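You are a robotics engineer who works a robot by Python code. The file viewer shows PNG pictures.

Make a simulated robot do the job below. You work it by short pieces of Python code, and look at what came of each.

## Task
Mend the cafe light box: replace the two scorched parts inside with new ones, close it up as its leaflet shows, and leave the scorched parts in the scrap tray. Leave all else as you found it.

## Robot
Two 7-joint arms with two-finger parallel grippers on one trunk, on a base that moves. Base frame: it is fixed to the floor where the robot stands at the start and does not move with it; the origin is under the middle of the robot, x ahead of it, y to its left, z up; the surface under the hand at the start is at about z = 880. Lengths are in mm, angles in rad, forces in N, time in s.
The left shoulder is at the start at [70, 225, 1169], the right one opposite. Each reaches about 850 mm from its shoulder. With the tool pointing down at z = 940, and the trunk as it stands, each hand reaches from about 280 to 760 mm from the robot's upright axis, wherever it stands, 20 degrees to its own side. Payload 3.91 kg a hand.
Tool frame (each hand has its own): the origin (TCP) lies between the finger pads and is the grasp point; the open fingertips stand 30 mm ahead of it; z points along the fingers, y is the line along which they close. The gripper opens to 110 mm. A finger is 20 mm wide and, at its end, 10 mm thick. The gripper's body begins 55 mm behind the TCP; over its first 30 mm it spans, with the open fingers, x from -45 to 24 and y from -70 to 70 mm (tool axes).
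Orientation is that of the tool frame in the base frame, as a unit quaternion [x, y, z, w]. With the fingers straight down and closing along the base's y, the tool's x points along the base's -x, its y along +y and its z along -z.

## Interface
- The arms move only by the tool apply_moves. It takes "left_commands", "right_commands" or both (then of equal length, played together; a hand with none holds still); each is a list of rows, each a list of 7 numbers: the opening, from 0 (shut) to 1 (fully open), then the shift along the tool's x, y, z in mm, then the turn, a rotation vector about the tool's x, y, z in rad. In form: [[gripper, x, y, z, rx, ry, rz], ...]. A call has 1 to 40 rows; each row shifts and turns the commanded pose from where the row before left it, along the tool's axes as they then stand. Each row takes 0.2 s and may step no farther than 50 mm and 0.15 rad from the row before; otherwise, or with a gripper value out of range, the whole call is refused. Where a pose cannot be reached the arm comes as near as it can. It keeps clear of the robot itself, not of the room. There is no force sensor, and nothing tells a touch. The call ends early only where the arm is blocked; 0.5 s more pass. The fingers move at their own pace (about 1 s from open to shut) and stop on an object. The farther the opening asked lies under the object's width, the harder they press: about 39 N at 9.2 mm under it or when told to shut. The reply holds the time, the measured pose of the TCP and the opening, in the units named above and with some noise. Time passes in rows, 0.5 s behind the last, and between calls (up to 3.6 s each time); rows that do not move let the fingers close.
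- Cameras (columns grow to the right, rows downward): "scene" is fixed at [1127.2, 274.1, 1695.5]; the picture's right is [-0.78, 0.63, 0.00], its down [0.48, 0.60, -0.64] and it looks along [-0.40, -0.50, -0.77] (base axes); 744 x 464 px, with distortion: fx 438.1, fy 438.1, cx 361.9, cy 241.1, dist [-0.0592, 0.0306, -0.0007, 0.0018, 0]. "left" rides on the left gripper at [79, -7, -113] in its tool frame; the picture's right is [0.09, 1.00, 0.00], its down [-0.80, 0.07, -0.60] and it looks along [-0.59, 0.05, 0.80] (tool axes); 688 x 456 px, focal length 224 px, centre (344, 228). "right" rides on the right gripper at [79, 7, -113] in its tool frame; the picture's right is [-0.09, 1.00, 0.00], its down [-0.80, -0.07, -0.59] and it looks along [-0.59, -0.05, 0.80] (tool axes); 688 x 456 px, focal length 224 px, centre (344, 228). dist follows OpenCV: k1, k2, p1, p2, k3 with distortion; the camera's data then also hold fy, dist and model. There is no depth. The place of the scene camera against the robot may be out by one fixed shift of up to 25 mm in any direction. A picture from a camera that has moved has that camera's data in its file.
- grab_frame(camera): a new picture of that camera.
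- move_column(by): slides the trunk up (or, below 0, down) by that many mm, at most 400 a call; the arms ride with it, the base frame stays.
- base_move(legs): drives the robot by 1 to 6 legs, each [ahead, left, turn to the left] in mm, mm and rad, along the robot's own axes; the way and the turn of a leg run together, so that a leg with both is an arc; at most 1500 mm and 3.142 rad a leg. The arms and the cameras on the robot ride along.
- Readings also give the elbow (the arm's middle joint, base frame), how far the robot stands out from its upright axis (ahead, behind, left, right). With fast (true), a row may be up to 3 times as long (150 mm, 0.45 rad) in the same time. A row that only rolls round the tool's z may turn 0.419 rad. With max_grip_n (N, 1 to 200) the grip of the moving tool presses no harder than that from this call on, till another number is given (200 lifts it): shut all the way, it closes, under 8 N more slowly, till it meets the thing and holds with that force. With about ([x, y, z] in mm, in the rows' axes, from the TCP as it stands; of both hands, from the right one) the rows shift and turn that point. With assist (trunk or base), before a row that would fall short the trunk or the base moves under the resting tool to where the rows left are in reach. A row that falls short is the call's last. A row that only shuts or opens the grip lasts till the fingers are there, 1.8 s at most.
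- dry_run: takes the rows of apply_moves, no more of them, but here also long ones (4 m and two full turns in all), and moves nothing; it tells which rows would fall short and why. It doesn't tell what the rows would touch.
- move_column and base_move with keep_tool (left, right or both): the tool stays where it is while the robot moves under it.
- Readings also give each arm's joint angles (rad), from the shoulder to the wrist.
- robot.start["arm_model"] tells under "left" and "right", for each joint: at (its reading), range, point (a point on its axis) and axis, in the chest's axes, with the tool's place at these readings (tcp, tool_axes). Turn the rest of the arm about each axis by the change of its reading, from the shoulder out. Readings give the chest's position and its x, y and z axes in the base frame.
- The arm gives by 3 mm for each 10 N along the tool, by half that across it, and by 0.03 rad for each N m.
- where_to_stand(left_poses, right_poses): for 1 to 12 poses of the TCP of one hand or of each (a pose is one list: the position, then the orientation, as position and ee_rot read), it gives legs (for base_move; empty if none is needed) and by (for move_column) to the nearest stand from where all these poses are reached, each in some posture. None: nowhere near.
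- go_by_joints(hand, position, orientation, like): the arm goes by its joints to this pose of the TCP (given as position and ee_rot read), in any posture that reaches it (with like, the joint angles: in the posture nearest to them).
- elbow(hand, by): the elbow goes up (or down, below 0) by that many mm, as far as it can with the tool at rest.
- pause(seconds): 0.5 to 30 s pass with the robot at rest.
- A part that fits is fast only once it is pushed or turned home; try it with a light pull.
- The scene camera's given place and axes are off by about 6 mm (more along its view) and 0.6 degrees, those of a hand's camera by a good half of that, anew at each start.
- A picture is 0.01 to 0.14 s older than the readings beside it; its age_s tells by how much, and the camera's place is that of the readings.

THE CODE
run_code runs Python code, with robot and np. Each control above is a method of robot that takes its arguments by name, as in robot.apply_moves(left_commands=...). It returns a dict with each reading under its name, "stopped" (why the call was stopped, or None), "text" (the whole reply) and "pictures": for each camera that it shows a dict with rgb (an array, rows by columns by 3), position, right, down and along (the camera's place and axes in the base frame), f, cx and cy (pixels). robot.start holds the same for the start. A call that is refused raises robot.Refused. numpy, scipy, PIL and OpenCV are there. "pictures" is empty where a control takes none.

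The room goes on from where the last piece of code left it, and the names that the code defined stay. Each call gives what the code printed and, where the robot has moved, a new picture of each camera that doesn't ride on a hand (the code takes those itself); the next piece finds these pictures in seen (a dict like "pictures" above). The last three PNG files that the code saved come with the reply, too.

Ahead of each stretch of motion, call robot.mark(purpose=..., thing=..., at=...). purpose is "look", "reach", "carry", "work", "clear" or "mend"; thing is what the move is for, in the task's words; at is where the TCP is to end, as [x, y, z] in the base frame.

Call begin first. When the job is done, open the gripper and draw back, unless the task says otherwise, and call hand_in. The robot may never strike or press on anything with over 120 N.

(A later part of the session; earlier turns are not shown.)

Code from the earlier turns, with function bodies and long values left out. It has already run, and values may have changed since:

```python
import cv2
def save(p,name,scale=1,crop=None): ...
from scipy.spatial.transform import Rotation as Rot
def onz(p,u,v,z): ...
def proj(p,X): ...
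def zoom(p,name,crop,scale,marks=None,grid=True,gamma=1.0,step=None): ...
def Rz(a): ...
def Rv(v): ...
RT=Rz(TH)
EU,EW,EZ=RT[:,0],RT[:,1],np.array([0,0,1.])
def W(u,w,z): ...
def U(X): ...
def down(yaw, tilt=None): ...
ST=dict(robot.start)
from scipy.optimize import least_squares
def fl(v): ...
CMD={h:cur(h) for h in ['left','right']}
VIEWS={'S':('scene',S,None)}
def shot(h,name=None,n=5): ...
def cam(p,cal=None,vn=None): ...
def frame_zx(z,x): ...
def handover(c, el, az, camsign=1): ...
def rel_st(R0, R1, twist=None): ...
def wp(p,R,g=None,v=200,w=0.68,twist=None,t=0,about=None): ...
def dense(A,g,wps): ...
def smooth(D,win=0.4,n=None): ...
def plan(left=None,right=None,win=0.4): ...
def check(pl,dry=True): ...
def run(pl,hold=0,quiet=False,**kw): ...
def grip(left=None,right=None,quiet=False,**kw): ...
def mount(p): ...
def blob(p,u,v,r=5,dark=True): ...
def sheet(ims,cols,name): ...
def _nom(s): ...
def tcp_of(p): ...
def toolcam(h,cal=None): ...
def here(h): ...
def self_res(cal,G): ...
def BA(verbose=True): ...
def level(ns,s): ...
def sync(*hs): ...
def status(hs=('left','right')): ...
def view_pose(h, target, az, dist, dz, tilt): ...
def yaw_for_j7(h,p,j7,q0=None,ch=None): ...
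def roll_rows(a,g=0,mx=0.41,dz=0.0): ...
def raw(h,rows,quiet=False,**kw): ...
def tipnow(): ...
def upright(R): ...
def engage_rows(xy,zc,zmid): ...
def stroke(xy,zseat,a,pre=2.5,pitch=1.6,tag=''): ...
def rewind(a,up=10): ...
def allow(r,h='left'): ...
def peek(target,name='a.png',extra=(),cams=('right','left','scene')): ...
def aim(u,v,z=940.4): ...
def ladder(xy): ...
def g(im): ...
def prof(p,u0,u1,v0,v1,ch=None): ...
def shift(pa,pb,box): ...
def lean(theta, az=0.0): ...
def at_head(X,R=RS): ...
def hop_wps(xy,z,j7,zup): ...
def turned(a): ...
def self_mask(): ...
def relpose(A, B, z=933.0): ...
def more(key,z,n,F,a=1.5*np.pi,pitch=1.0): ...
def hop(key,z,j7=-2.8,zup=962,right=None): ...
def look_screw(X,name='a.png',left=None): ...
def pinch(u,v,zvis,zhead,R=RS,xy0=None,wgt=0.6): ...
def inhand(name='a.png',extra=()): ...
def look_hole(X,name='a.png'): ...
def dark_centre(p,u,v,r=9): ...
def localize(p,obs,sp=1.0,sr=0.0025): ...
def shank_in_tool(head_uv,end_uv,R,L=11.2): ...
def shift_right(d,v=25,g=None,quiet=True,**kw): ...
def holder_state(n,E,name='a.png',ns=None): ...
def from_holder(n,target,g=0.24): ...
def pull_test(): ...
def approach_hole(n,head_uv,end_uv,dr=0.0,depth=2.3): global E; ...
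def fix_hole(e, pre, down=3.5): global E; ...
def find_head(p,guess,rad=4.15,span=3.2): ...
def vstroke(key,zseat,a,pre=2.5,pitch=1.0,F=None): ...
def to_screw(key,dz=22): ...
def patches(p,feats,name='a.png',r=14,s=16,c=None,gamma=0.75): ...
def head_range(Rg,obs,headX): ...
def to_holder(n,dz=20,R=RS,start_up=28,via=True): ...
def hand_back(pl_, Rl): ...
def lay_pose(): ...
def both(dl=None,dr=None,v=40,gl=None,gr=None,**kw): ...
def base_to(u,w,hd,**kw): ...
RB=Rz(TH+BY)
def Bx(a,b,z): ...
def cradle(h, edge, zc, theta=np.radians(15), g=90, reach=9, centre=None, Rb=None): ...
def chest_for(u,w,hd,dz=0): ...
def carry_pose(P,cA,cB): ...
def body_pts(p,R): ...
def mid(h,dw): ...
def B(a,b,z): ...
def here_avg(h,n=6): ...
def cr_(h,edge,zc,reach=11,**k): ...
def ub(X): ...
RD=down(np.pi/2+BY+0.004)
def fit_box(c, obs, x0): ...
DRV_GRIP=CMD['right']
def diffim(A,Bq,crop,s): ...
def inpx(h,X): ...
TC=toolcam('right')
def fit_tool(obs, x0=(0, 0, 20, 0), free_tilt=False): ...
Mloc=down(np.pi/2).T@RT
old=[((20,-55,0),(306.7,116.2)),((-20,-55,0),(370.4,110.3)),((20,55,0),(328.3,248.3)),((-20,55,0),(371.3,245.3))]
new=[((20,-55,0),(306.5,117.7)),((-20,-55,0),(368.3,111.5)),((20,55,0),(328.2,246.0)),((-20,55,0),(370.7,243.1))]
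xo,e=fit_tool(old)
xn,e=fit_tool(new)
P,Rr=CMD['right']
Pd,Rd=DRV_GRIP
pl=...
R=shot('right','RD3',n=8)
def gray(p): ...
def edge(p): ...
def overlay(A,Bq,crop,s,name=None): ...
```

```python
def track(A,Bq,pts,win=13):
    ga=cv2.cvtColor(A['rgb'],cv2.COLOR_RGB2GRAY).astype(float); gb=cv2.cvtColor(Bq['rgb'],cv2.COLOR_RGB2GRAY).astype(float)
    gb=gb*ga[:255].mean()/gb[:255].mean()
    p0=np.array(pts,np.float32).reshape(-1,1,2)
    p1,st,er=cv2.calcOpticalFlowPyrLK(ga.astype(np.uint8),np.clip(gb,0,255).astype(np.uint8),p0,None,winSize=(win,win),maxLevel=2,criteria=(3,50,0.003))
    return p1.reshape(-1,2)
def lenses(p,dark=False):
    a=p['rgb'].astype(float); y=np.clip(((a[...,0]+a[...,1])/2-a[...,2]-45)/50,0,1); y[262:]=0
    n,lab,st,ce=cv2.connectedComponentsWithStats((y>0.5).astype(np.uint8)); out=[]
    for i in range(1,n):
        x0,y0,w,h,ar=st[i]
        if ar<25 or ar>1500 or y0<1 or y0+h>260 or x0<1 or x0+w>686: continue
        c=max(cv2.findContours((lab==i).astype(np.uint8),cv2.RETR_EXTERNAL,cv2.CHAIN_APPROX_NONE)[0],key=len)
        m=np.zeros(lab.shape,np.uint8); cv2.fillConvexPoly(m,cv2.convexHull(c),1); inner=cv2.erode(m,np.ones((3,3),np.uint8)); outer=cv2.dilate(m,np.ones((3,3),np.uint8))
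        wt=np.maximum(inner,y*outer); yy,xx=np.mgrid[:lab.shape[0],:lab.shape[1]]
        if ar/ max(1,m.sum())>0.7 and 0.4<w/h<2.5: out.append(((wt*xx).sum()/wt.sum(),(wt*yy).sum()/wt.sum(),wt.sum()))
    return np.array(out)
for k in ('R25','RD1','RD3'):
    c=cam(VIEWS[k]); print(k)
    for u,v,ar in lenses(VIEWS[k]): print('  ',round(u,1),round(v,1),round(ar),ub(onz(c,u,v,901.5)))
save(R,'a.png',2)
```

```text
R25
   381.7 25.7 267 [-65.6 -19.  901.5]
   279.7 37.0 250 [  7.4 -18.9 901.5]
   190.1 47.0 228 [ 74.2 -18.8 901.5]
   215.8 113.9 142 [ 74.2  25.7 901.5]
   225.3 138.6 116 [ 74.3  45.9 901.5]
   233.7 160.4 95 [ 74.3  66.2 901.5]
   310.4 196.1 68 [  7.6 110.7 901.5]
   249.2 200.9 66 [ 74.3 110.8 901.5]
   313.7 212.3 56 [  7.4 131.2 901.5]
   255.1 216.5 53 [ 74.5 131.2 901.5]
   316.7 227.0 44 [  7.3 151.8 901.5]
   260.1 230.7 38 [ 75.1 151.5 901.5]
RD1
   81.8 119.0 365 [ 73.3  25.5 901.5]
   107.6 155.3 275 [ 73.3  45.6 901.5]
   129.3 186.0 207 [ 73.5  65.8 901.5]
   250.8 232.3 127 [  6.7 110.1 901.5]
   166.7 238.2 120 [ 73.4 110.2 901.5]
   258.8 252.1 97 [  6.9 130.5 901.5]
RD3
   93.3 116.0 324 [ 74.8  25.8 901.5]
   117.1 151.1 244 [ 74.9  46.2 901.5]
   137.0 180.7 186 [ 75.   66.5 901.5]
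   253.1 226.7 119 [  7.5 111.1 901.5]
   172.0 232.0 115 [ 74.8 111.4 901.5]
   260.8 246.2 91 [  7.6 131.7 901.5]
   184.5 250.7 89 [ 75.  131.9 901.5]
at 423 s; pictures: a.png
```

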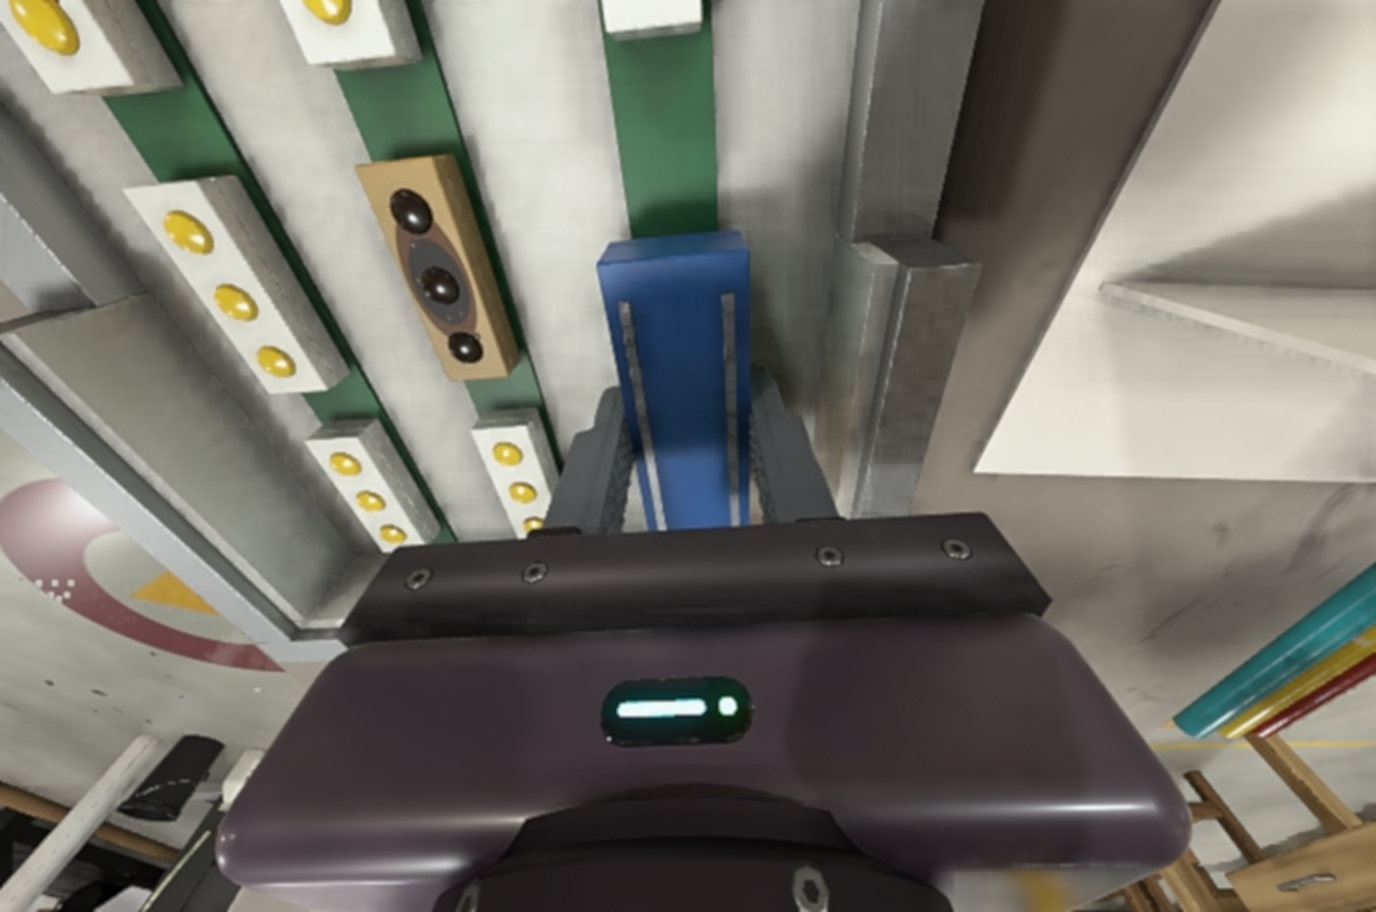

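```python
def rel_pose(A,Bq,feats,win=13,verbose=True):
    # feats: (u,v,z) in picture A. Returns the tool pose of B in A's frame of measurement, and the offset in box axes
    cA=cam(A); X=np.array([onz(cA,u,v,z) for u,v,z in feats]); pA,RA=tcp_of(A); pB,RBq=tcp_of(Bq)
    g=proj(cam(Bq),X)
    ga=cv2.cvtColor(A['rgb'],cv2.COLOR_RGB2GRAY); gb=cv2.cvtColor(Bq['rgb'],cv2.COLOR_RGB2GRAY)
    uv=[]
    for (u,v,z),gg in zip(feats,g):
        r=win//2; T=cv2.getRectSubPix(ga.astype(np.float32),(win,win),(float(u),float(v)))
        # warp the patch by the local homography of its level plane
        src=np.array([[u-r,v-r],[u+r,v-r],[u-r,v+r]],float); dst=proj(cam(Bq),[onz(cA,a,b,z) for a,b in src])
        M=cv2.getAffineTransform(np.float32([[0,0],[2*r,0],[0,2*r]]),np.float32(dst))
        def cost(d):
            Md=M.copy(); Md[:,2]+=d; Pp=cv2.warpAffine(gb.astype(np.float32),Md,(win,win),flags=cv2.INTER_CUBIC|cv2.WARP_INVERSE_MAP,borderMode=cv2.BORDER_REPLICATE)
            a=T-T.mean(); b=Pp-Pp.mean(); return -(a*b).sum()/np.sqrt((a*a).sum()*(b*b).sum()+1e-6)
        best=np.zeros(2)
        for st,n in ((1,6),(0.25,4),(0.0625,4)):
            cand=[best+st*np.array([i,j]) for i in range(-n,n+1) for j in range(-n,n+1)]; cs_=[cost(c) for c in cand]; best=cand[int(np.argmin(cs_))]
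        uv.append(gg+best)
        if verbose: print('  ',(u,v),(gg+best).round(1),round(-min(cs_),3))
    uv=np.array(uv); tc=toolcam(Bq['cam'])
    f=lambda x:np.r_[((proj(tc,(X-(pB+x[:3]))@(Rv(x[3:]*1e-3)@RBq))-uv)/0.25).ravel(),x[:3]/3,x[3:]/4]
    s=least_squares(f,np.zeros(6),loss='soft_l1'); p=pB+s.x[:3]; Rr=Rv(s.x[3:]*1e-3)@RBq
    d=(p-pA)@RB; dr=1000*Rot.from_matrix(Rr@RA.T).as_rotvec()@RB
    print('offset',d.round(2),'rot mrad',dr.round(1),'res px',(np.abs(s.fun[:-6]).max()*0.25).round(2))
    return p,Rr,d,dr
FD=[(81.8,119,901.5),(107.6,155.3,901.5),(129.3,186,901.5),(250.8,232.3,901.5),(166.7,238.2,901.5),(258.8,252.1,901.5),(301,13,900),(350.5,7,900),(454.5,133.5,925),(251,191.5,900)]
p,Rr,d,dr=rel_pose(VIEWS['RD1'],VIEWS['RD3'],FD)
_=rel_pose(VIEWS['RD1'],VIEWS['RD2'],FD,verbose=False)
```

```text
(81.8, 119) [ 93.2 115.8] 0.985
   (107.6, 155.3) [117.1 151. ] 0.985
   (129.3, 186) [137.1 180.7] 0.99
   (250.8, 232.3) [253.2 226.8] 0.978
   (166.7, 238.2) [172. 232.] 0.982
   (258.8, 252.1) [260.9 246.4] 0.971
   (301, 13) [303.  16.] 0.994
   (350.5, 7) [350.   10.3] 0.995
   (454.5, 133.5) [448.8 131.4] 0.985
   (251, 191.5) [253.9 186.9] 0.992
offset [-0.6 -0.3  6.5] rot mrad [ 2.2 -8.1  3.3] res px 0.1
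offset [0.9 0.7 7.3] rot mrad [ 0.5  0.1 -0.2] res px 0.24
at 423 s; pictures: none, as the robot has not moved
```

```python
robot.mark(purpose='work',thing='new driver',at=fl(Pd))
P,Rr=CMD['right']; R1=Rv(RB@np.array([-2,7,-3])*1e-3)@Rr; P1=P+RB@np.array([0.5,0.3,0])
run(plan(right=[wp(P1-EZ*1,R1,v=8),wp(P1-EZ*7.3,R1,v=10)]))
R=shot('right','RD4',n=6)
p,Rr,d,dr=rel_pose(VIEWS['RD1'],R,FD,verbose=False)
overlay(VIEWS['RD1'],R,(200,0,480,265),5,'b.png')
```

```text
right at [ 742.6 -185.5  925.4] off [-0.6  0.  -0.3] rot [-2.1 -3.3  5.8] read [ 1.4 -1.2 -0.6] gap 39.6 q 1.52 -0.16 -1.98 1.28 -1.18 0.06 1.44 clear [105.  82.]
offset [ 0.3 -0.4  0.8] rot mrad [-2.9  1.5  2.6] res px 0.13
at 424 s; pictures: scene, b.png
```

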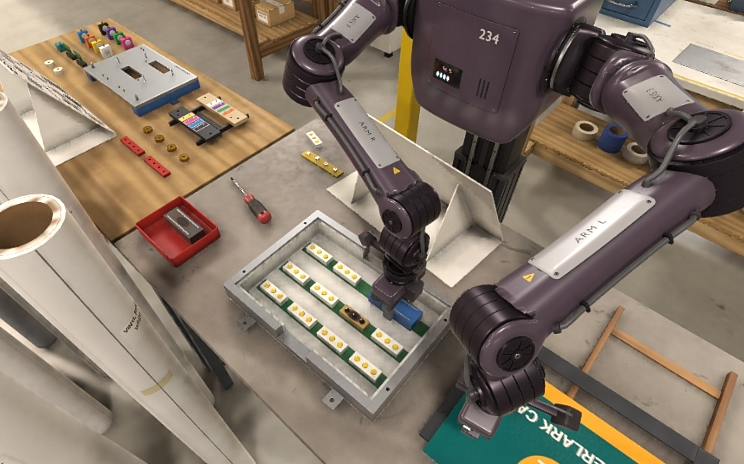

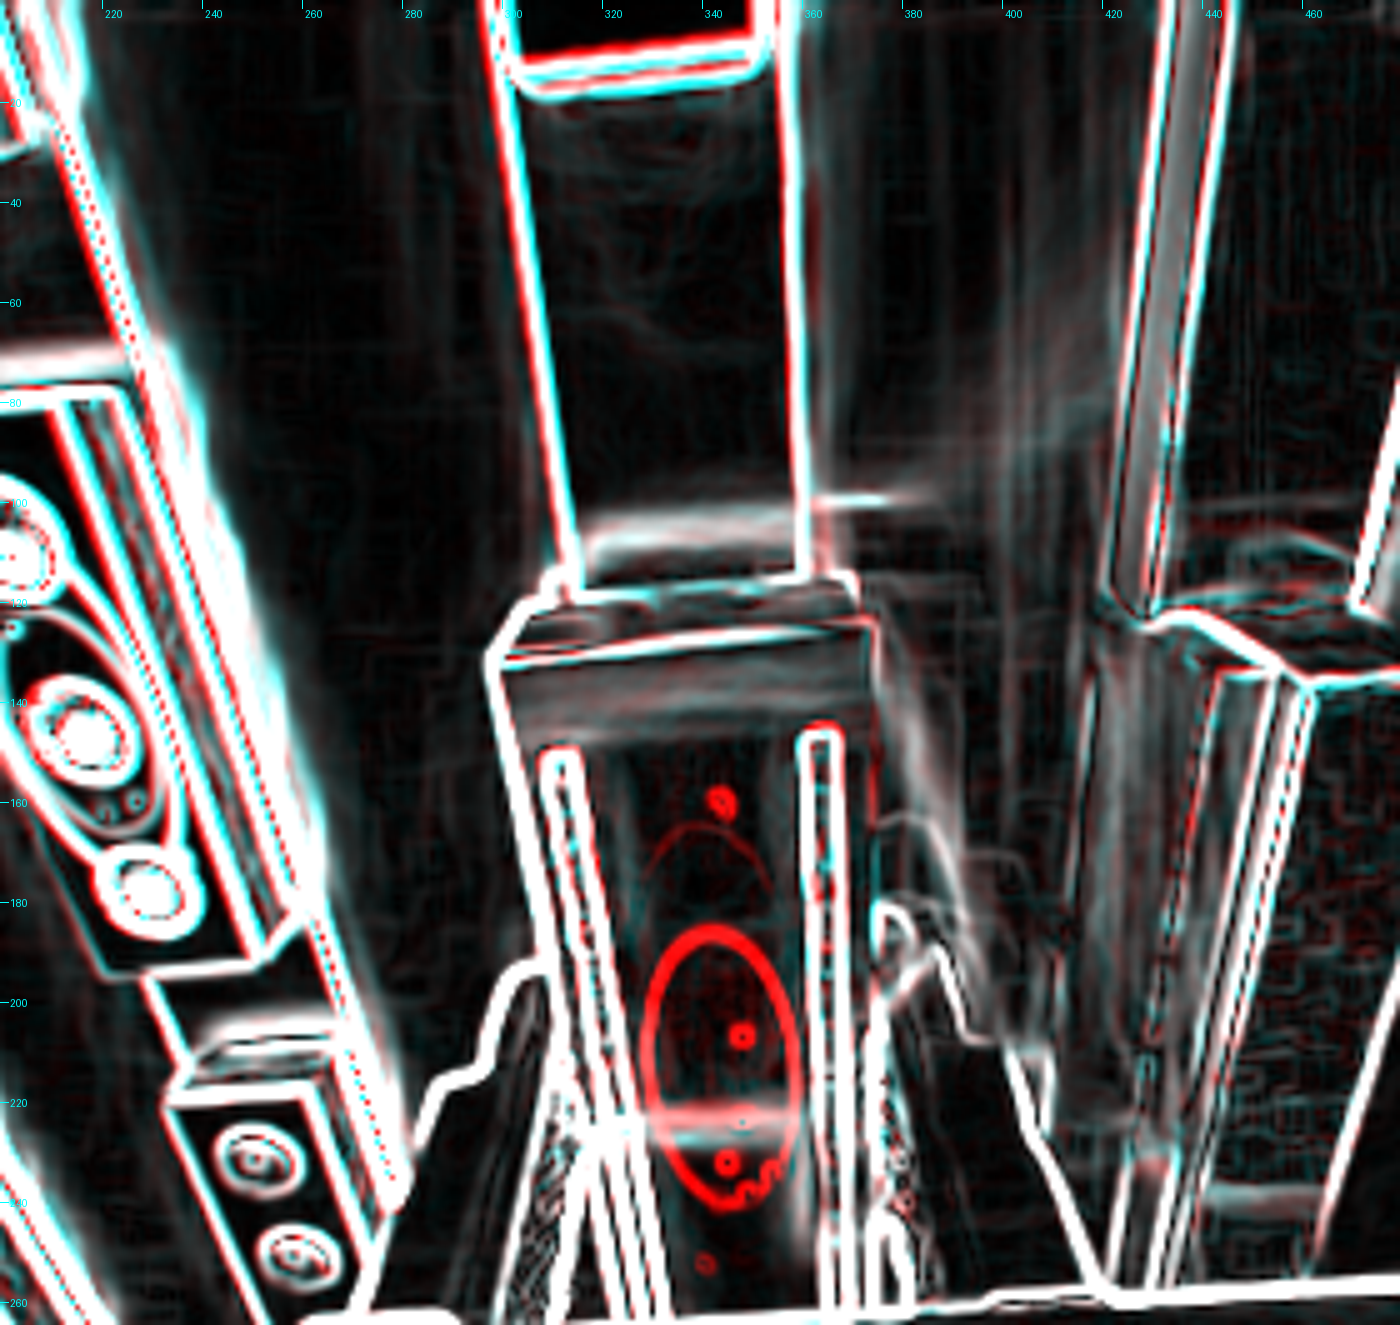

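```python
P0,R0=CMD['right']
run(plan(right=[wp(P0-EZ*7,R0,v=12)]),hold=1)
R=shot('right','RD5',n=6)
p,Rr,d,dr=rel_pose(VIEWS['RD1'],R,FD,verbose=False)
def part_shift(A,Bq,pts,win=11):
    ea,eb=edge(A),edge(Bq); out=[]
    for u,v in pts:
        T=cv2.getRectSubPix(ea,(win,win),(float(u),float(v))); best=np.zeros(2)
        def cost(d):
            Pp=cv2.getRectSubPix(eb,(win,win),(float(u+d[0]),float(v+d[1]))); a=T-T.mean(); b=Pp-Pp.mean(); return -(a*b).sum()/np.sqrt((a*a).sum()*(b*b).sum()+1e-9)
        for st,n in ((1,5),(0.2,5),(0.05,4)):
            cand=[best+st*np.array([i,j]) for i in range(-n,n+1) for j in range(-n,n+1)]; best=cand[int(np.argmin([cost(c) for c in cand]))]
        out.append(best.round(2).tolist())
    return out
PD=[(298.5,131),(311.5,150),(363.5,146)]
print('part vs old',part_shift(VIEWS['RD1'],R,PD),'vs hover',part_shift(VIEWS['RD3'],R,PD))
overlay(VIEWS['RD1'],R,(200,0,480,265),5,'b.png')
```

```text
right at [ 742.6 -185.8  925.9] off [-0.6 -0.3  7.2] rot [ 3.9 -6.1  3.5] read [ 1.  -0.6 -1.4] gap 39.6 q 1.51 -0.16 -1.98 1.27 -1.17 0.06 1.44 clear [105.  82.]
offset [-0.  -0.2  0.4] rot mrad [ 4.1 -1.1  2.8] res px 0.27
part vs old [[-0.15, 0.45], [0.05, 0.65], [-0.35, 1.35]] vs hover [[0.0, -0.05], [-0.05, -0.2], [0.0, 0.1]]
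at 426 s; pictures: scene, b.png
```

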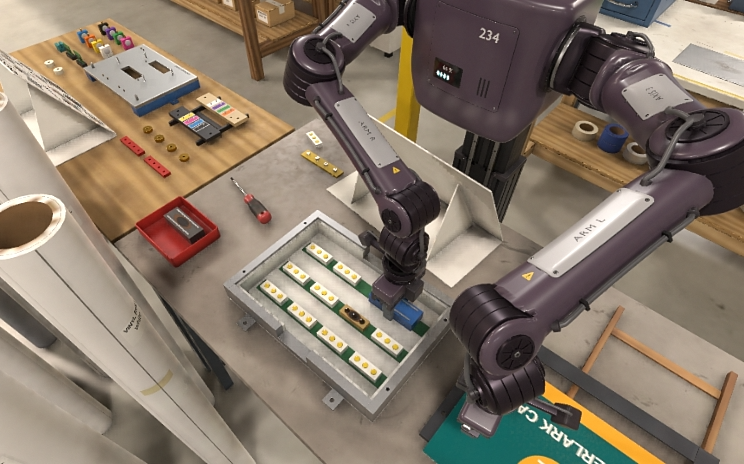

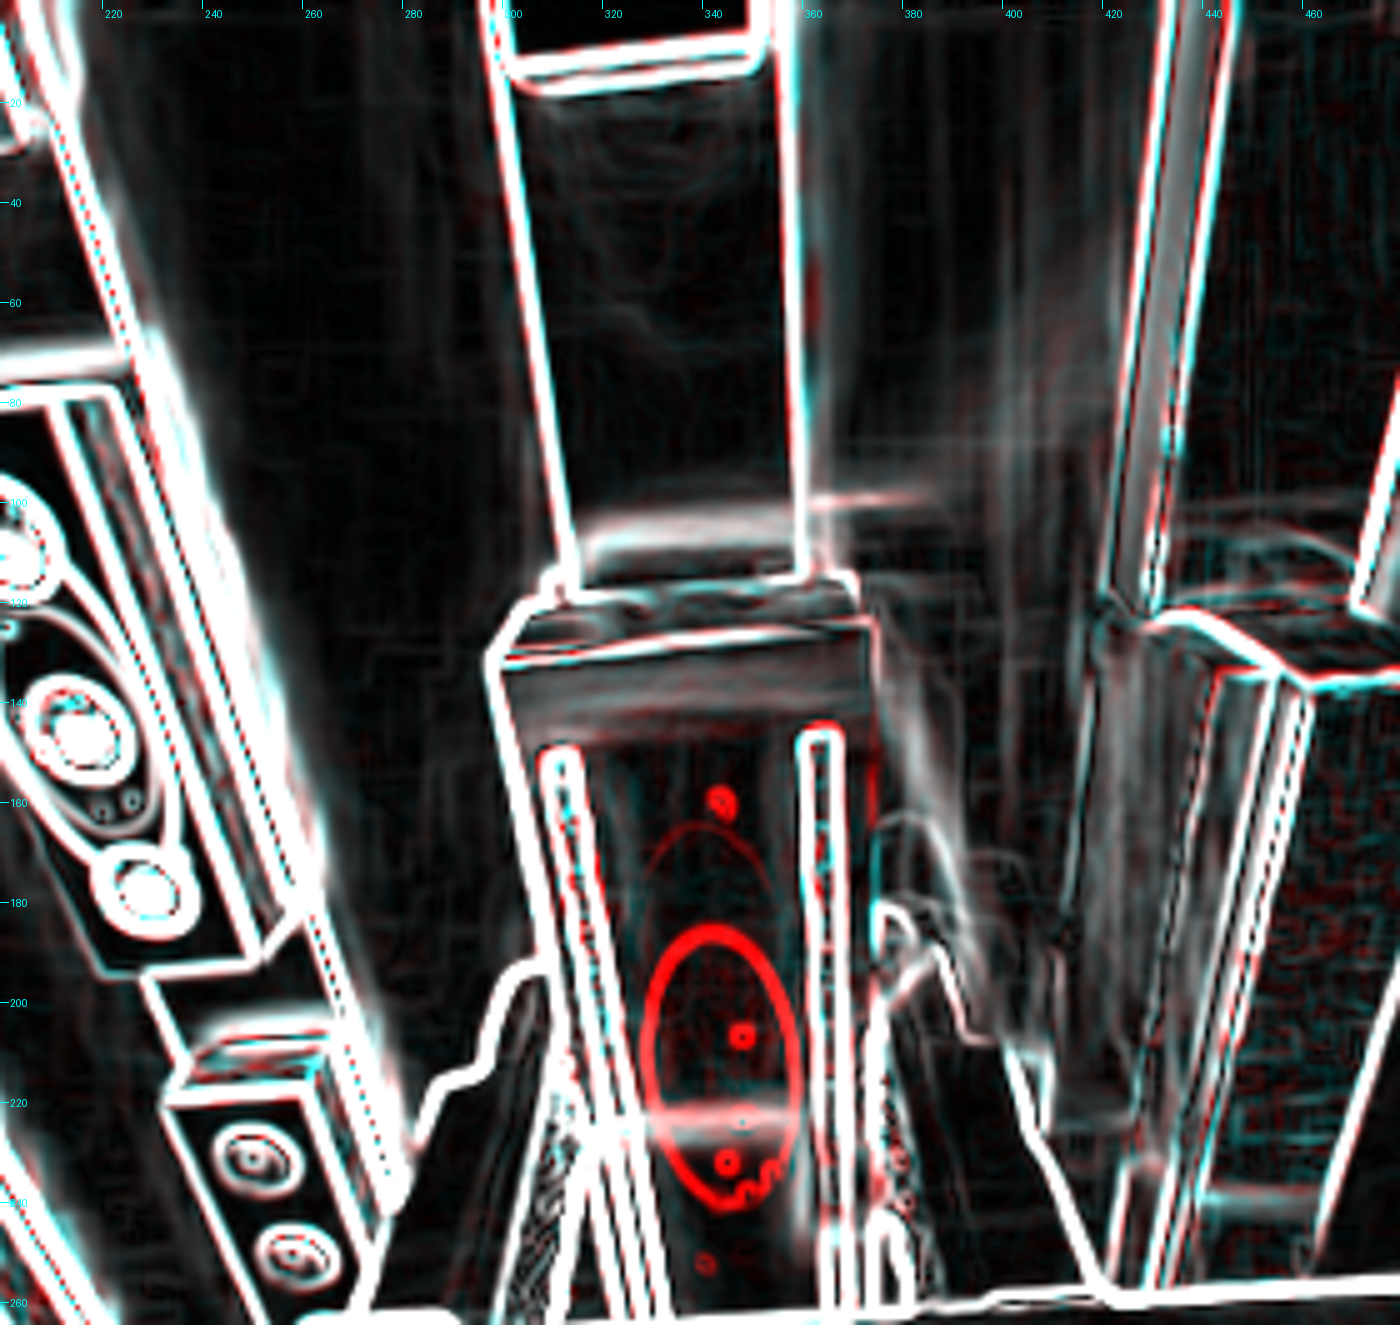

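```python
run(plan(right=[wp(P0+EZ*1.7,R0,v=14)]))
R=shot('right','RD6',n=6)
p,Rr,d,dr=rel_pose(VIEWS['RD1'],R,FD,verbose=False)
print('vs hover',part_shift(VIEWS['RD3'],R,PD))
```

```text
right at [ 742.6 -185.8  926. ] off [-0.6 -0.2 -1.4] rot [ 3.8 -6.   3.5] read [ 1.  -0.7 -1.5] gap 39.6 q 1.52 -0.16 -1.97 1.28 -1.17 0.05 1.44 clear [105.  81.]
offset [-0.  -0.2  0.4] rot mrad [ 3.3 -0.9  2.8] res px 0.13
vs hover [[0.0, -0.05], [-0.05, -0.1], [-0.1, 0.15]]
at 427 s; pictures: scene
```

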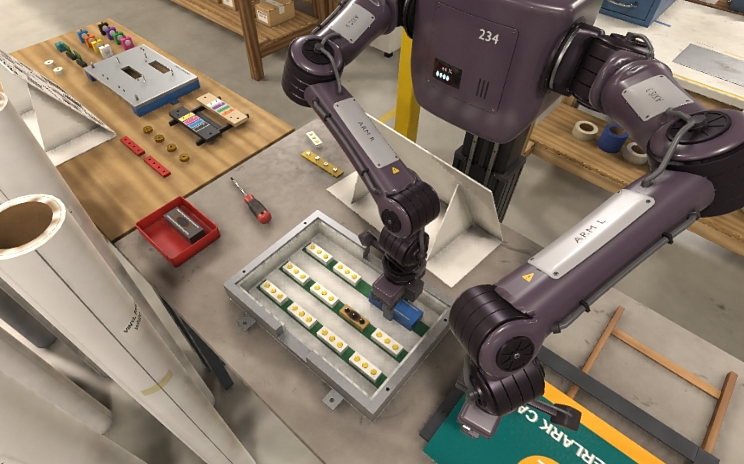

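```python
run(plan(right=[wp(P0+EZ*2.5,R0,v=10)]))
R=shot('right','RD7',n=6)
p,Rr,d,dr=rel_pose(VIEWS['RD1'],R,FD,verbose=False)
print('vs hover',part_shift(VIEWS['RD3'],R,PD))
```

```text
right at [ 742.7 -185.8  926. ] off [-0.6 -0.3 -2.2] rot [ 3.6 -6.   3.4] read [ 1.  -0.7 -1.5] gap 39.6 q 1.52 -0.16 -1.97 1.29 -1.17 0.05 1.44 clear [105.  81.]
offset [-0.  -0.2  0.4] rot mrad [ 3.7 -0.8  2.8] res px 0.25
vs hover [[0.0, -0.05], [-0.05, -0.4], [-0.05, 0.25]]
at 428 s; pictures: scene
```

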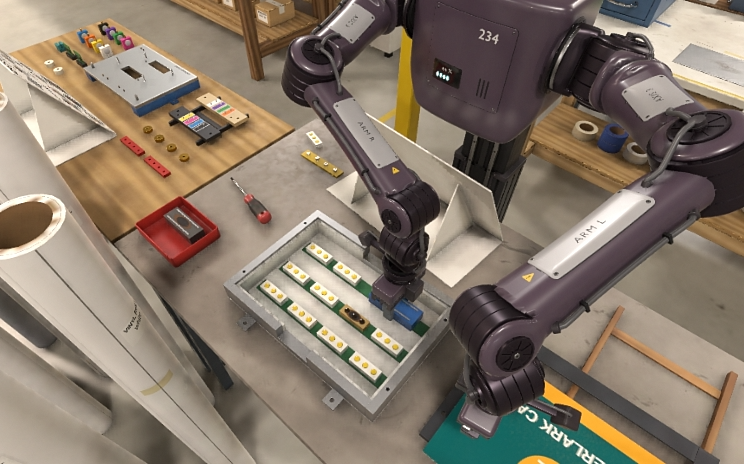

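```python
robot.mark(purpose='clear',thing='new driver',at=fl(P0+EZ*32))
run(plan(right=[wp(P0,R0,v=10,g=0.47,t=0.5)],win=0.1),quiet=True)
print(ST['right_finger_gap'])
robot.mark(purpose='reach',thing='scorched LED module',at=fl(B(7.4,45.9,922)))
pl=plan(right=[wp(P0+EZ*34,R0,v=110),wp(B(7.4,45.9,962),RD,v=150,g=0.36),wp(B(7.4,45.9,946),RD,v=80)],win=0.4)
print([ub(p[0]).round().tolist() for p in pl['right'][0]],pl['right'][1])
pl['right'][1][:3]=[0.47]*3
if ST['right_finger_gap']>45:
    run(pl)
    R=shot('right','RL0',n=8); cr=cam(R)
    zoom(R,'a.png',(280,100,420,265),9,gamma=0.9,step=10)
    S=shot('scene','S30'); zoom(S,'b.png',(330,260,460,360),8,gamma=0.8)
```

```text
51.7
[[-65.0, 93.0, 931.0], [-65.0, 93.0, 944.0], [-56.0, 87.0, 957.0], [-36.0, 74.0, 961.0], [-13.0, 59.0, 961.0], [2.0, 49.0, 957.0], [7.0, 46.0, 950.0], [7.0, 46.0, 946.0]] [np.float64(0.47), np.float64(0.47), np.float64(0.36), np.float64(0.36), np.float64(0.36), np.float64(0.36), np.float64(0.36), np.float64(0.36)]
right at [ 814.2 -231.5  946.4] off [-2.2  0.3  0.4] rot [2.1 3.4 4.2] read [ 3.5 -0.9 -1. ] gap 39.7 q 1.57 -0.08 -2.00 1.15 -1.17 0.17 1.25 clear [114. 157.]
at 431 s; pictures: scene, a.png, b.png
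```

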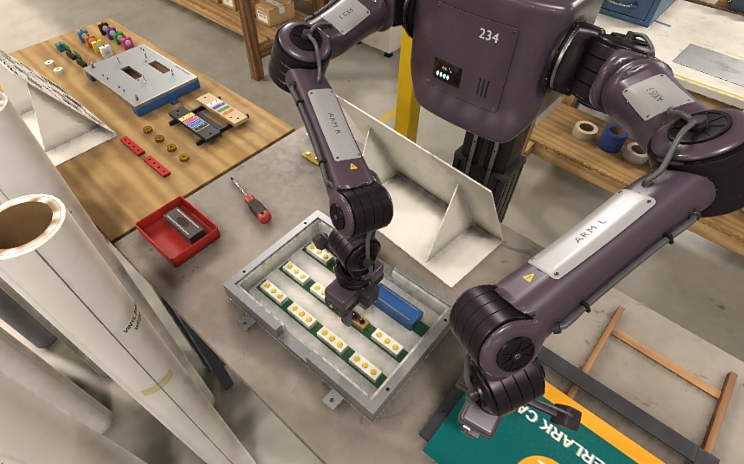

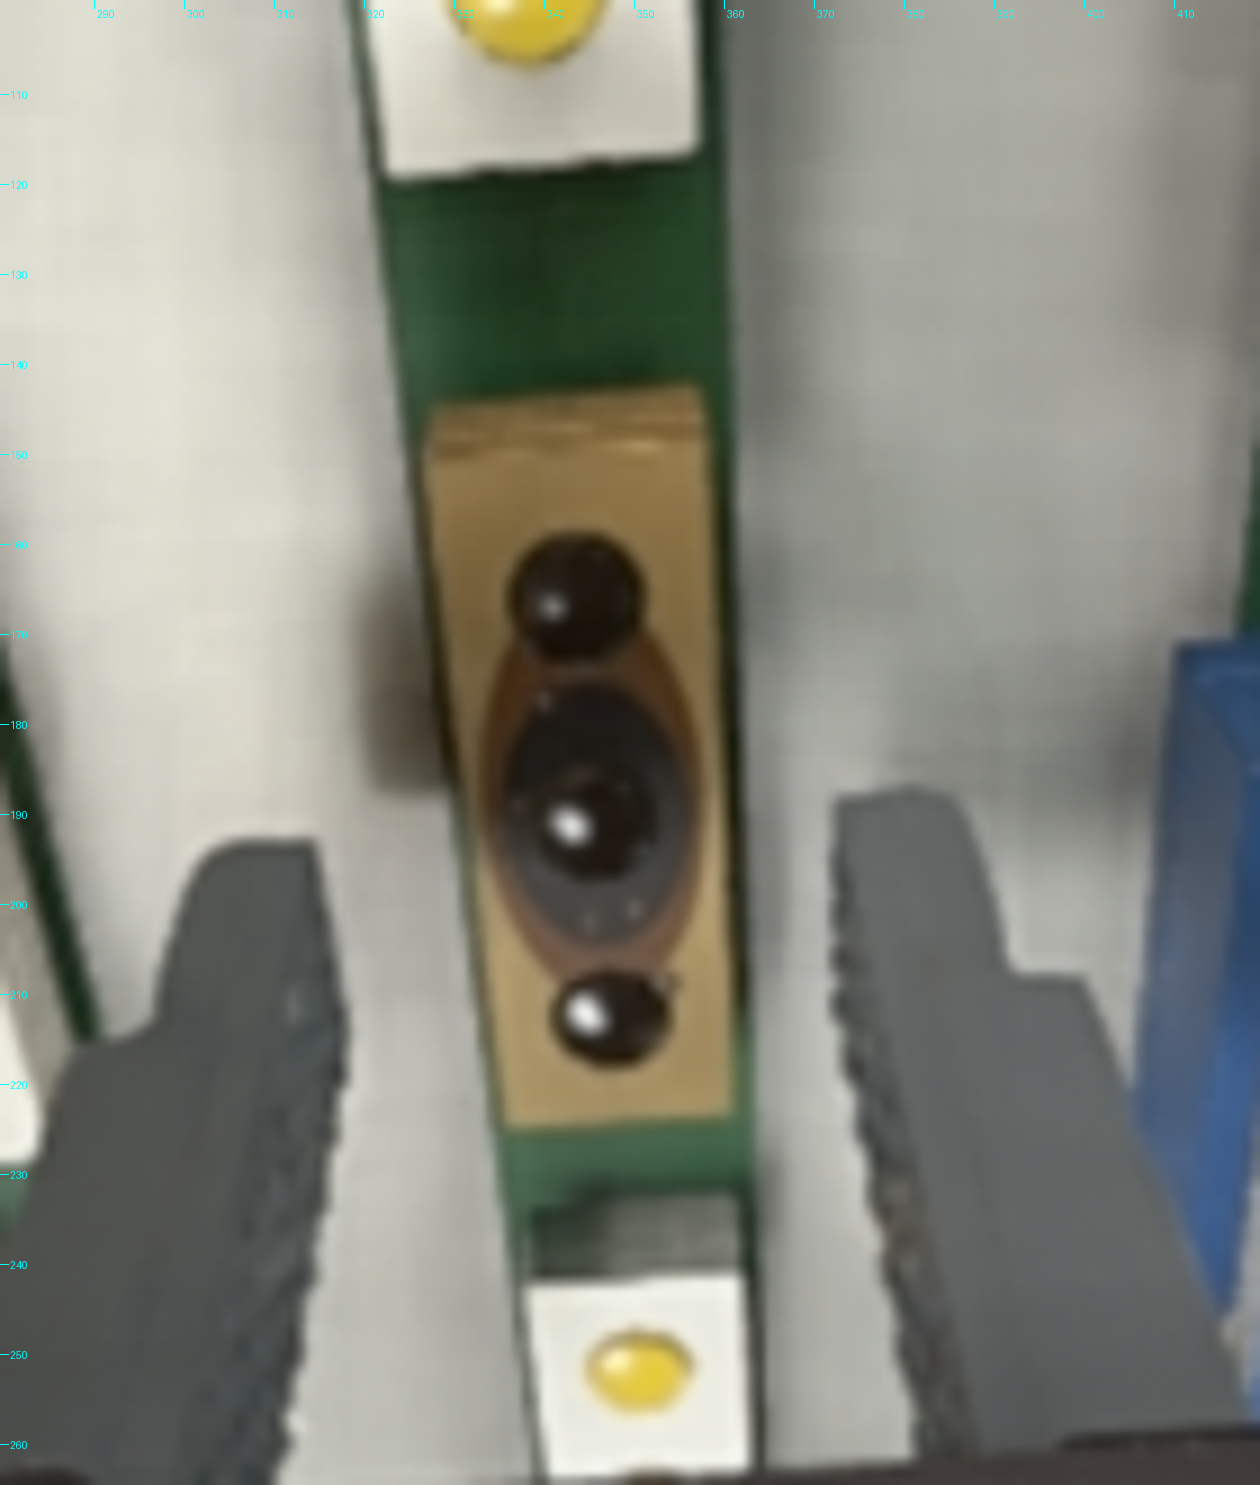

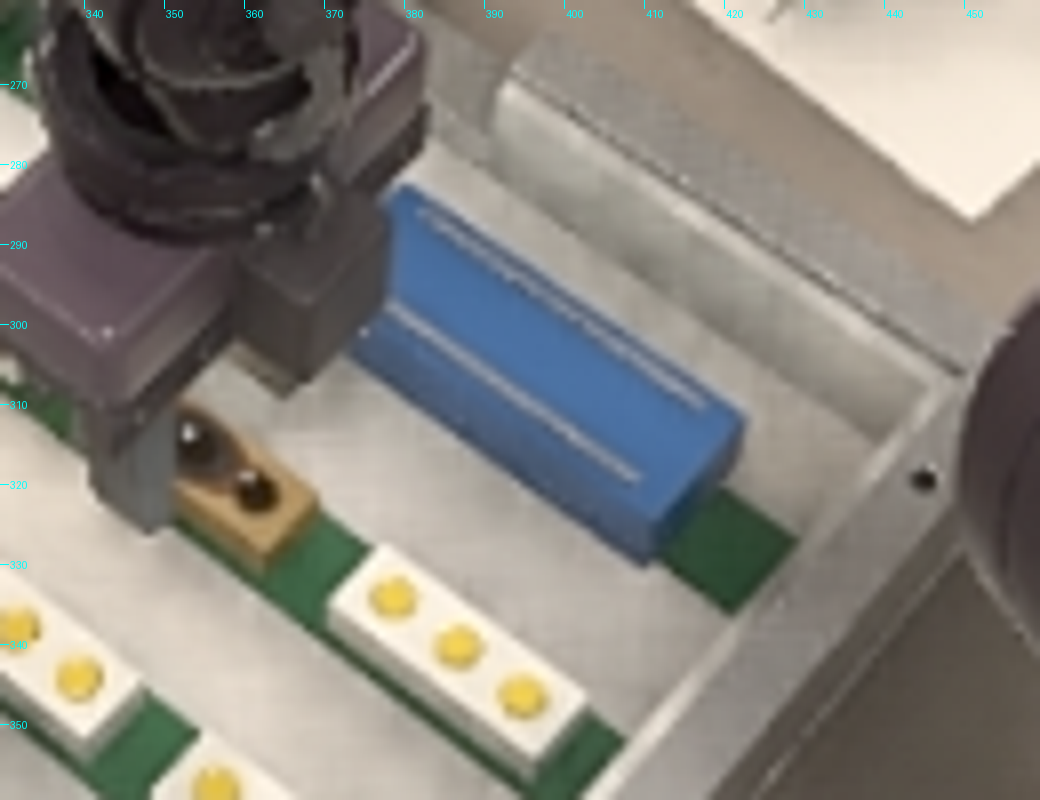

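```python
np.set_printoptions(precision=3)
def led_obs(c,L_=32,Wd=10.5): return [((Wd,-L_,0),c[0]),((-Wd,-L_,0),c[1]),((Wd,L_,0),c[2]),((-Wd,L_,0),c[3])]
cL=[(326.8,150.2),(358.3,147.7),(335.9,224.8),(361,223.1)]
for L_,Wd in ((32,10.5),(32,11),(31,10.5),(32,10)):
    print(L_,Wd,fit_tool(led_obs(cL,L_,Wd),(0,0,45,0)))
lz=lenses(R); print(lz)
print([ub(onz(cr,u,v,901.5)) for u,v,_ in lz],ub(tcp_of(R)[0]))
for z in (898,900,902): print(z,[ub(onz(cr,u,v,z)) for u,v in cL])
print('bottom',[ub(onz(cr,342,143.5,z)) for z in (886,888,890)])
np.set_printoptions(precision=1)
```

```text
32 10.5 (array([ 1.51 ,  1.064, 42.712, -0.008]), np.float64(0.5541049456614928))
32 11 (array([ 1.084,  1.031, 43.663, -0.007]), np.float64(0.18246095415304353))
31 10.5 (array([ 3.734,  1.201, 38.454, -0.007]), np.float64(0.12579660433550544))
32 10 (array([ 1.9  ,  1.095, 41.838, -0.008]), np.float64(1.199127439729864))
[[201.727  17.642 503.51 ]
 [468.392  40.267 427.04 ]
 [334.417  54.094 413.71 ]
 [217.913  65.934 373.42 ]
 [459.666  84.325 317.51 ]
 [337.844  95.81  307.09 ]
 [231.272 105.839 279.37 ]
 [253.851 173.243 157.36 ]
 [261.896 197.419 128.26 ]
 [269.006 218.316 106.83 ]
 [350.727 252.306  68.14 ]]
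[array([ 71.3, -58.8, 901.5]), array([-68.8, -39.3, 901.5]), array([  4.4, -38.9, 901.5]), array([ 71.2, -38.6, 901.5]), array([-68.7, -19.1, 901.5]), array([  4.3, -18.7, 901.5]), array([ 71.2, -18.3, 901.5]), array([ 71.2,  26.3, 901.5]), array([ 71.3,  46.7, 901.5]), array([ 71.2,  67. , 901.5]), array([  3.9, 111.9, 901.5])] [  5.2  46.2 946.4]
898 [array([ 15.4,  14.7, 898. ]), array([ -7.1,  14.6, 898. ]), array([ 15.3,  80.8, 898. ]), array([ -7.1,  80.7, 898. ])]
900 [array([ 15.2,  14.1, 900. ]), array([ -7.1,  14. , 900. ]), array([ 15.1,  79.4, 900. ]), array([ -7. ,  79.3, 900. ])]
902 [array([ 15. ,  13.4, 902. ]), array([ -7. ,  13.4, 902. ]), array([ 14.9,  77.9, 902. ]), array([ -6.9,  77.8, 902. ])]
bottom [array([  4.5,  14.3, 886. ]), array([  4.4,  13.7, 888. ]), array([  4.4,  13.2, 890. ])]
at 431 s; pictures: none, as the robot has not moved
```

```python
P,Rr=CMD['right']
run(plan(right=[wp(P+Rr@np.array([1.08,1.03,22.7]),Rz(-0.007)@Rr,v=50)]),quiet=True)
grip(right=0)
LED_GRIP=CMD['right']
R=shot('right','RL1',n=8); S0=shot('scene','SL1')
robot.mark(purpose='work',thing='scorched LED module',at=fl(CMD['right'][0]+EZ*8))
both(None,EZ*8,v=10)
R=shot('right','RL2',n=8); S=shot('scene','SL2')
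sheet([zoom(VIEWS['RL1'],None,(230,0,460,265),4,gamma=0.8,step=20),zoom(R,None,(230,0,460,265),4,gamma=0.8,step=20)],2,'a.png')
diffim(S,S0,(210,200,480,430),3).save('b.png')
```

```text
right at [ 814.7 -231.2  923.3] off [-0.7  1.7  0. ] rot [-7.   0.6  2.4] read [ 0.5 -1.9 -0.9] gap 21.0 q 1.52 -0.10 -2.02 1.11 -1.15 0.14 1.24 clear [106. 152.]
right at [ 816.2 -232.7  930.7] off [ 0.8  0.2 -0.6] rot [-6.7  0.9  0.2] read [-0.6 -1.  -2. ] gap 21.0 q 1.54 -0.10 -2.01 1.12 -1.16 0.15 1.24 clear [109. 154.]
at 435 s; pictures: scene, a.png, b.png
```

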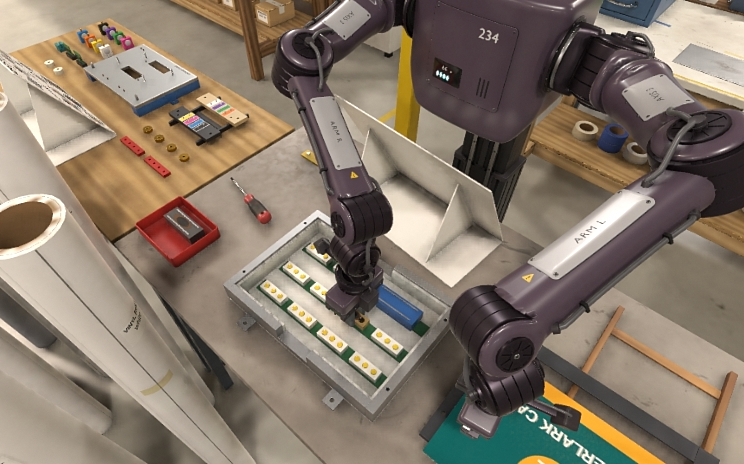

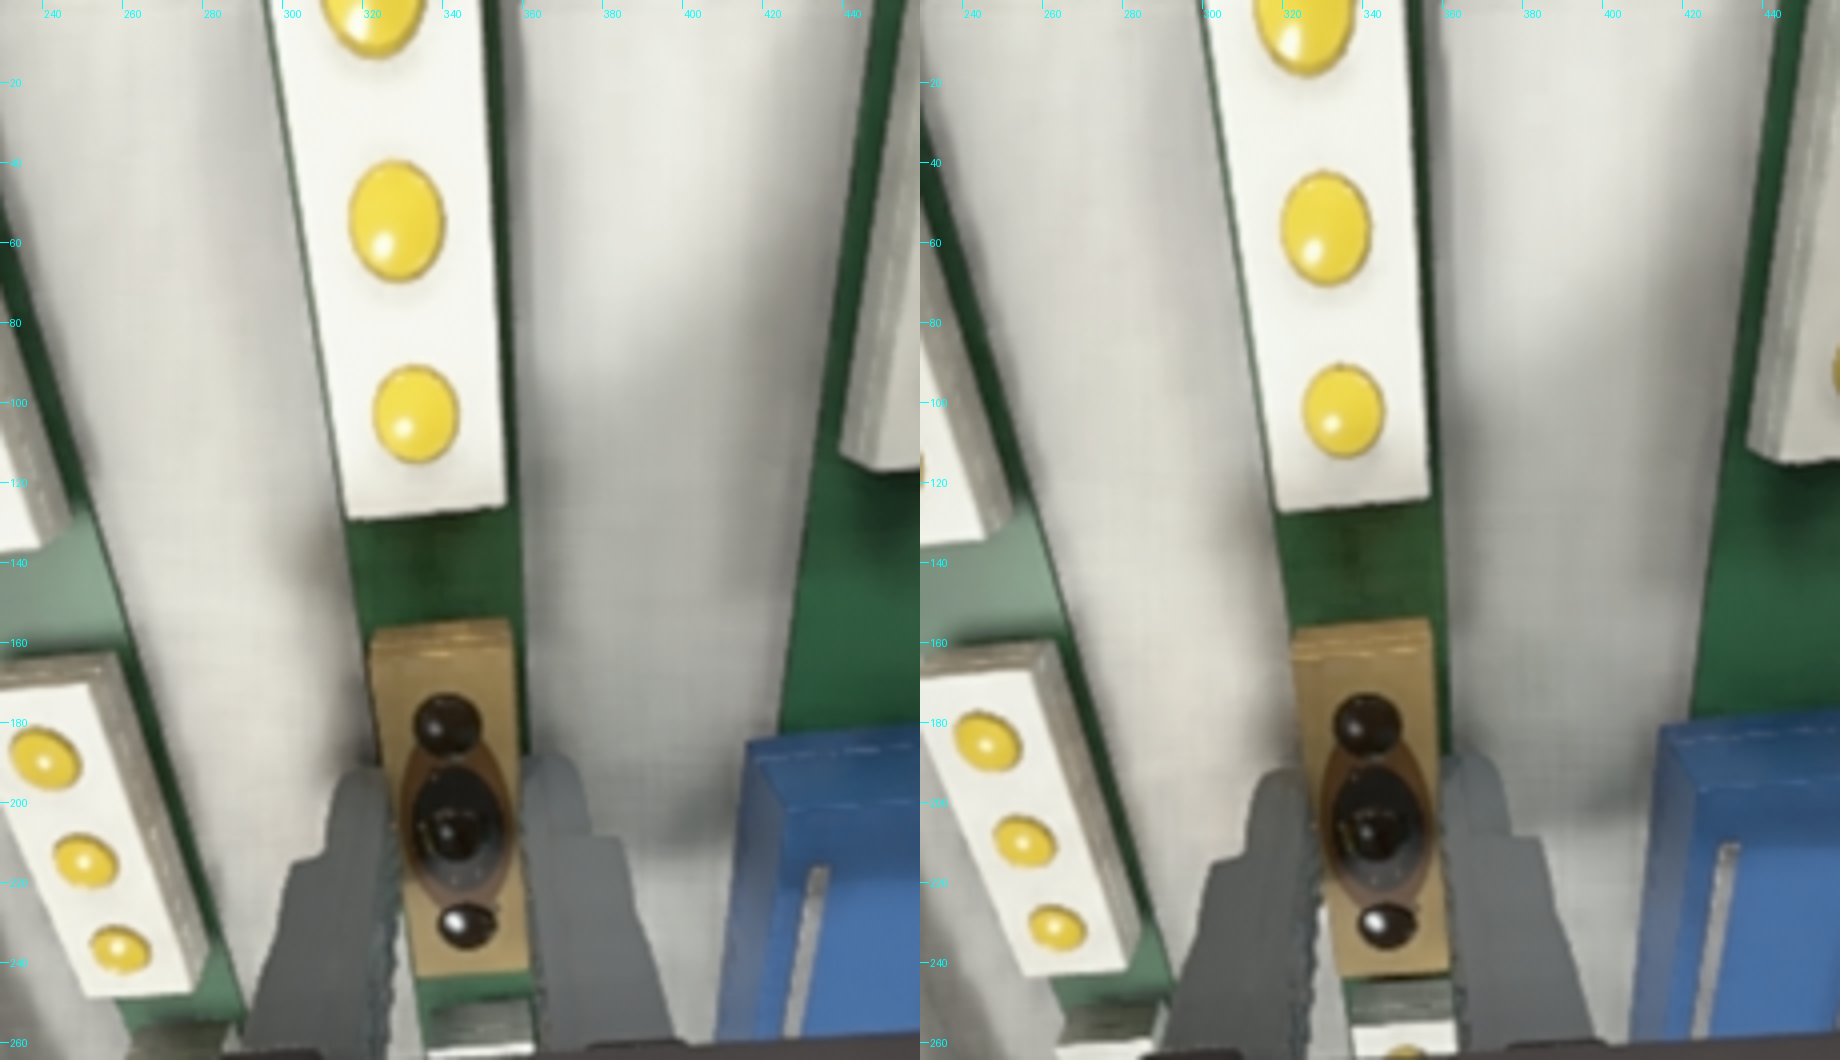

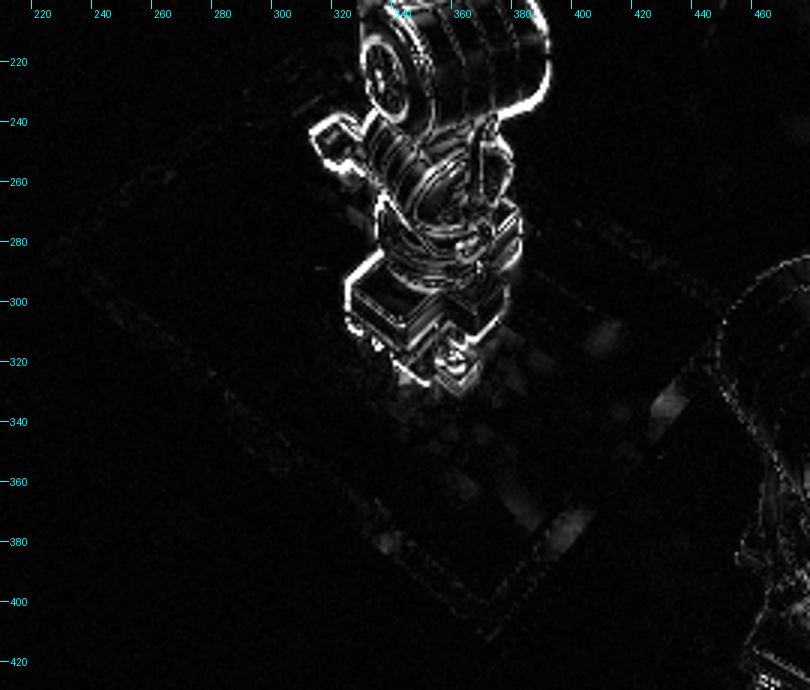

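```python
robot.mark(purpose='carry',thing='scorched LED module',at=fl(W(946,-690,919)))
P,Rr=CMD['right']; Rs=down(np.pi/2-0.005)
pl=plan(right=[wp(P+W(3,-5,52),Rr,v=130),wp(W(895,-520,988),Rs,v=240),wp(W(945,-680,972),Rs,v=200),wp(W(946,-685,955),Rs,v=80)],win=0.45)
check(pl); print([U(p[0]).round().tolist() for p in pl['right'][0]])
```

```text
right n=16 err [0. 0.] minclear [110.7 151.6]  1.58  0.47 -2.35  0.64 -1.05  0.60  0.33 elbow [ 667. -632. 1312.] clear arm 115 hand 356
every row is in reach
[[816.0, -233.0, 937.0], [817.0, -235.0, 954.0], [820.0, -246.0, 974.0], [829.0, -276.0, 983.0], [841.0, -321.0, 985.0], [853.0, -366.0, 985.0], [866.0, -412.0, 986.0], [878.0, -458.0, 987.0], [890.0, -502.0, 987.0], [902.0, -543.0, 985.0], [914.0, -580.0, 982.0], [925.0, -617.0, 978.0], [936.0, -652.0, 974.0], [944.0, -676.0, 967.0], [946.0, -684.0, 958.0], [946.0, -685.0, 955.0]]
at 435 s; pictures: scene
```

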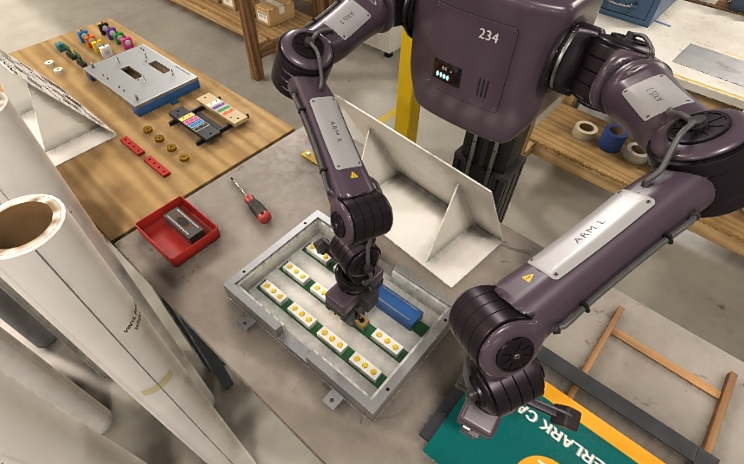

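```python
run(pl)
R=shot('right','R31',n=6); cr=cam(R)
zoom(R,'a.png',(250,60,460,270),7,gamma=0.7)
S=shot('scene','S31'); zoom(S,'b.png',(320,270,420,350),10,gamma=0.8)
```

```text
right at [ 945.6 -683.1  953.9] off [-0.4  1.9 -1.1] rot [-3.4 -2.8  4.9] read [ 1.3 -2.7  1.1] gap 21.0 q 1.55 0.46 -2.27 0.60 -1.10 0.55 0.27 clear [113. 356.]
at 439 s; pictures: scene, a.png, b.png
```

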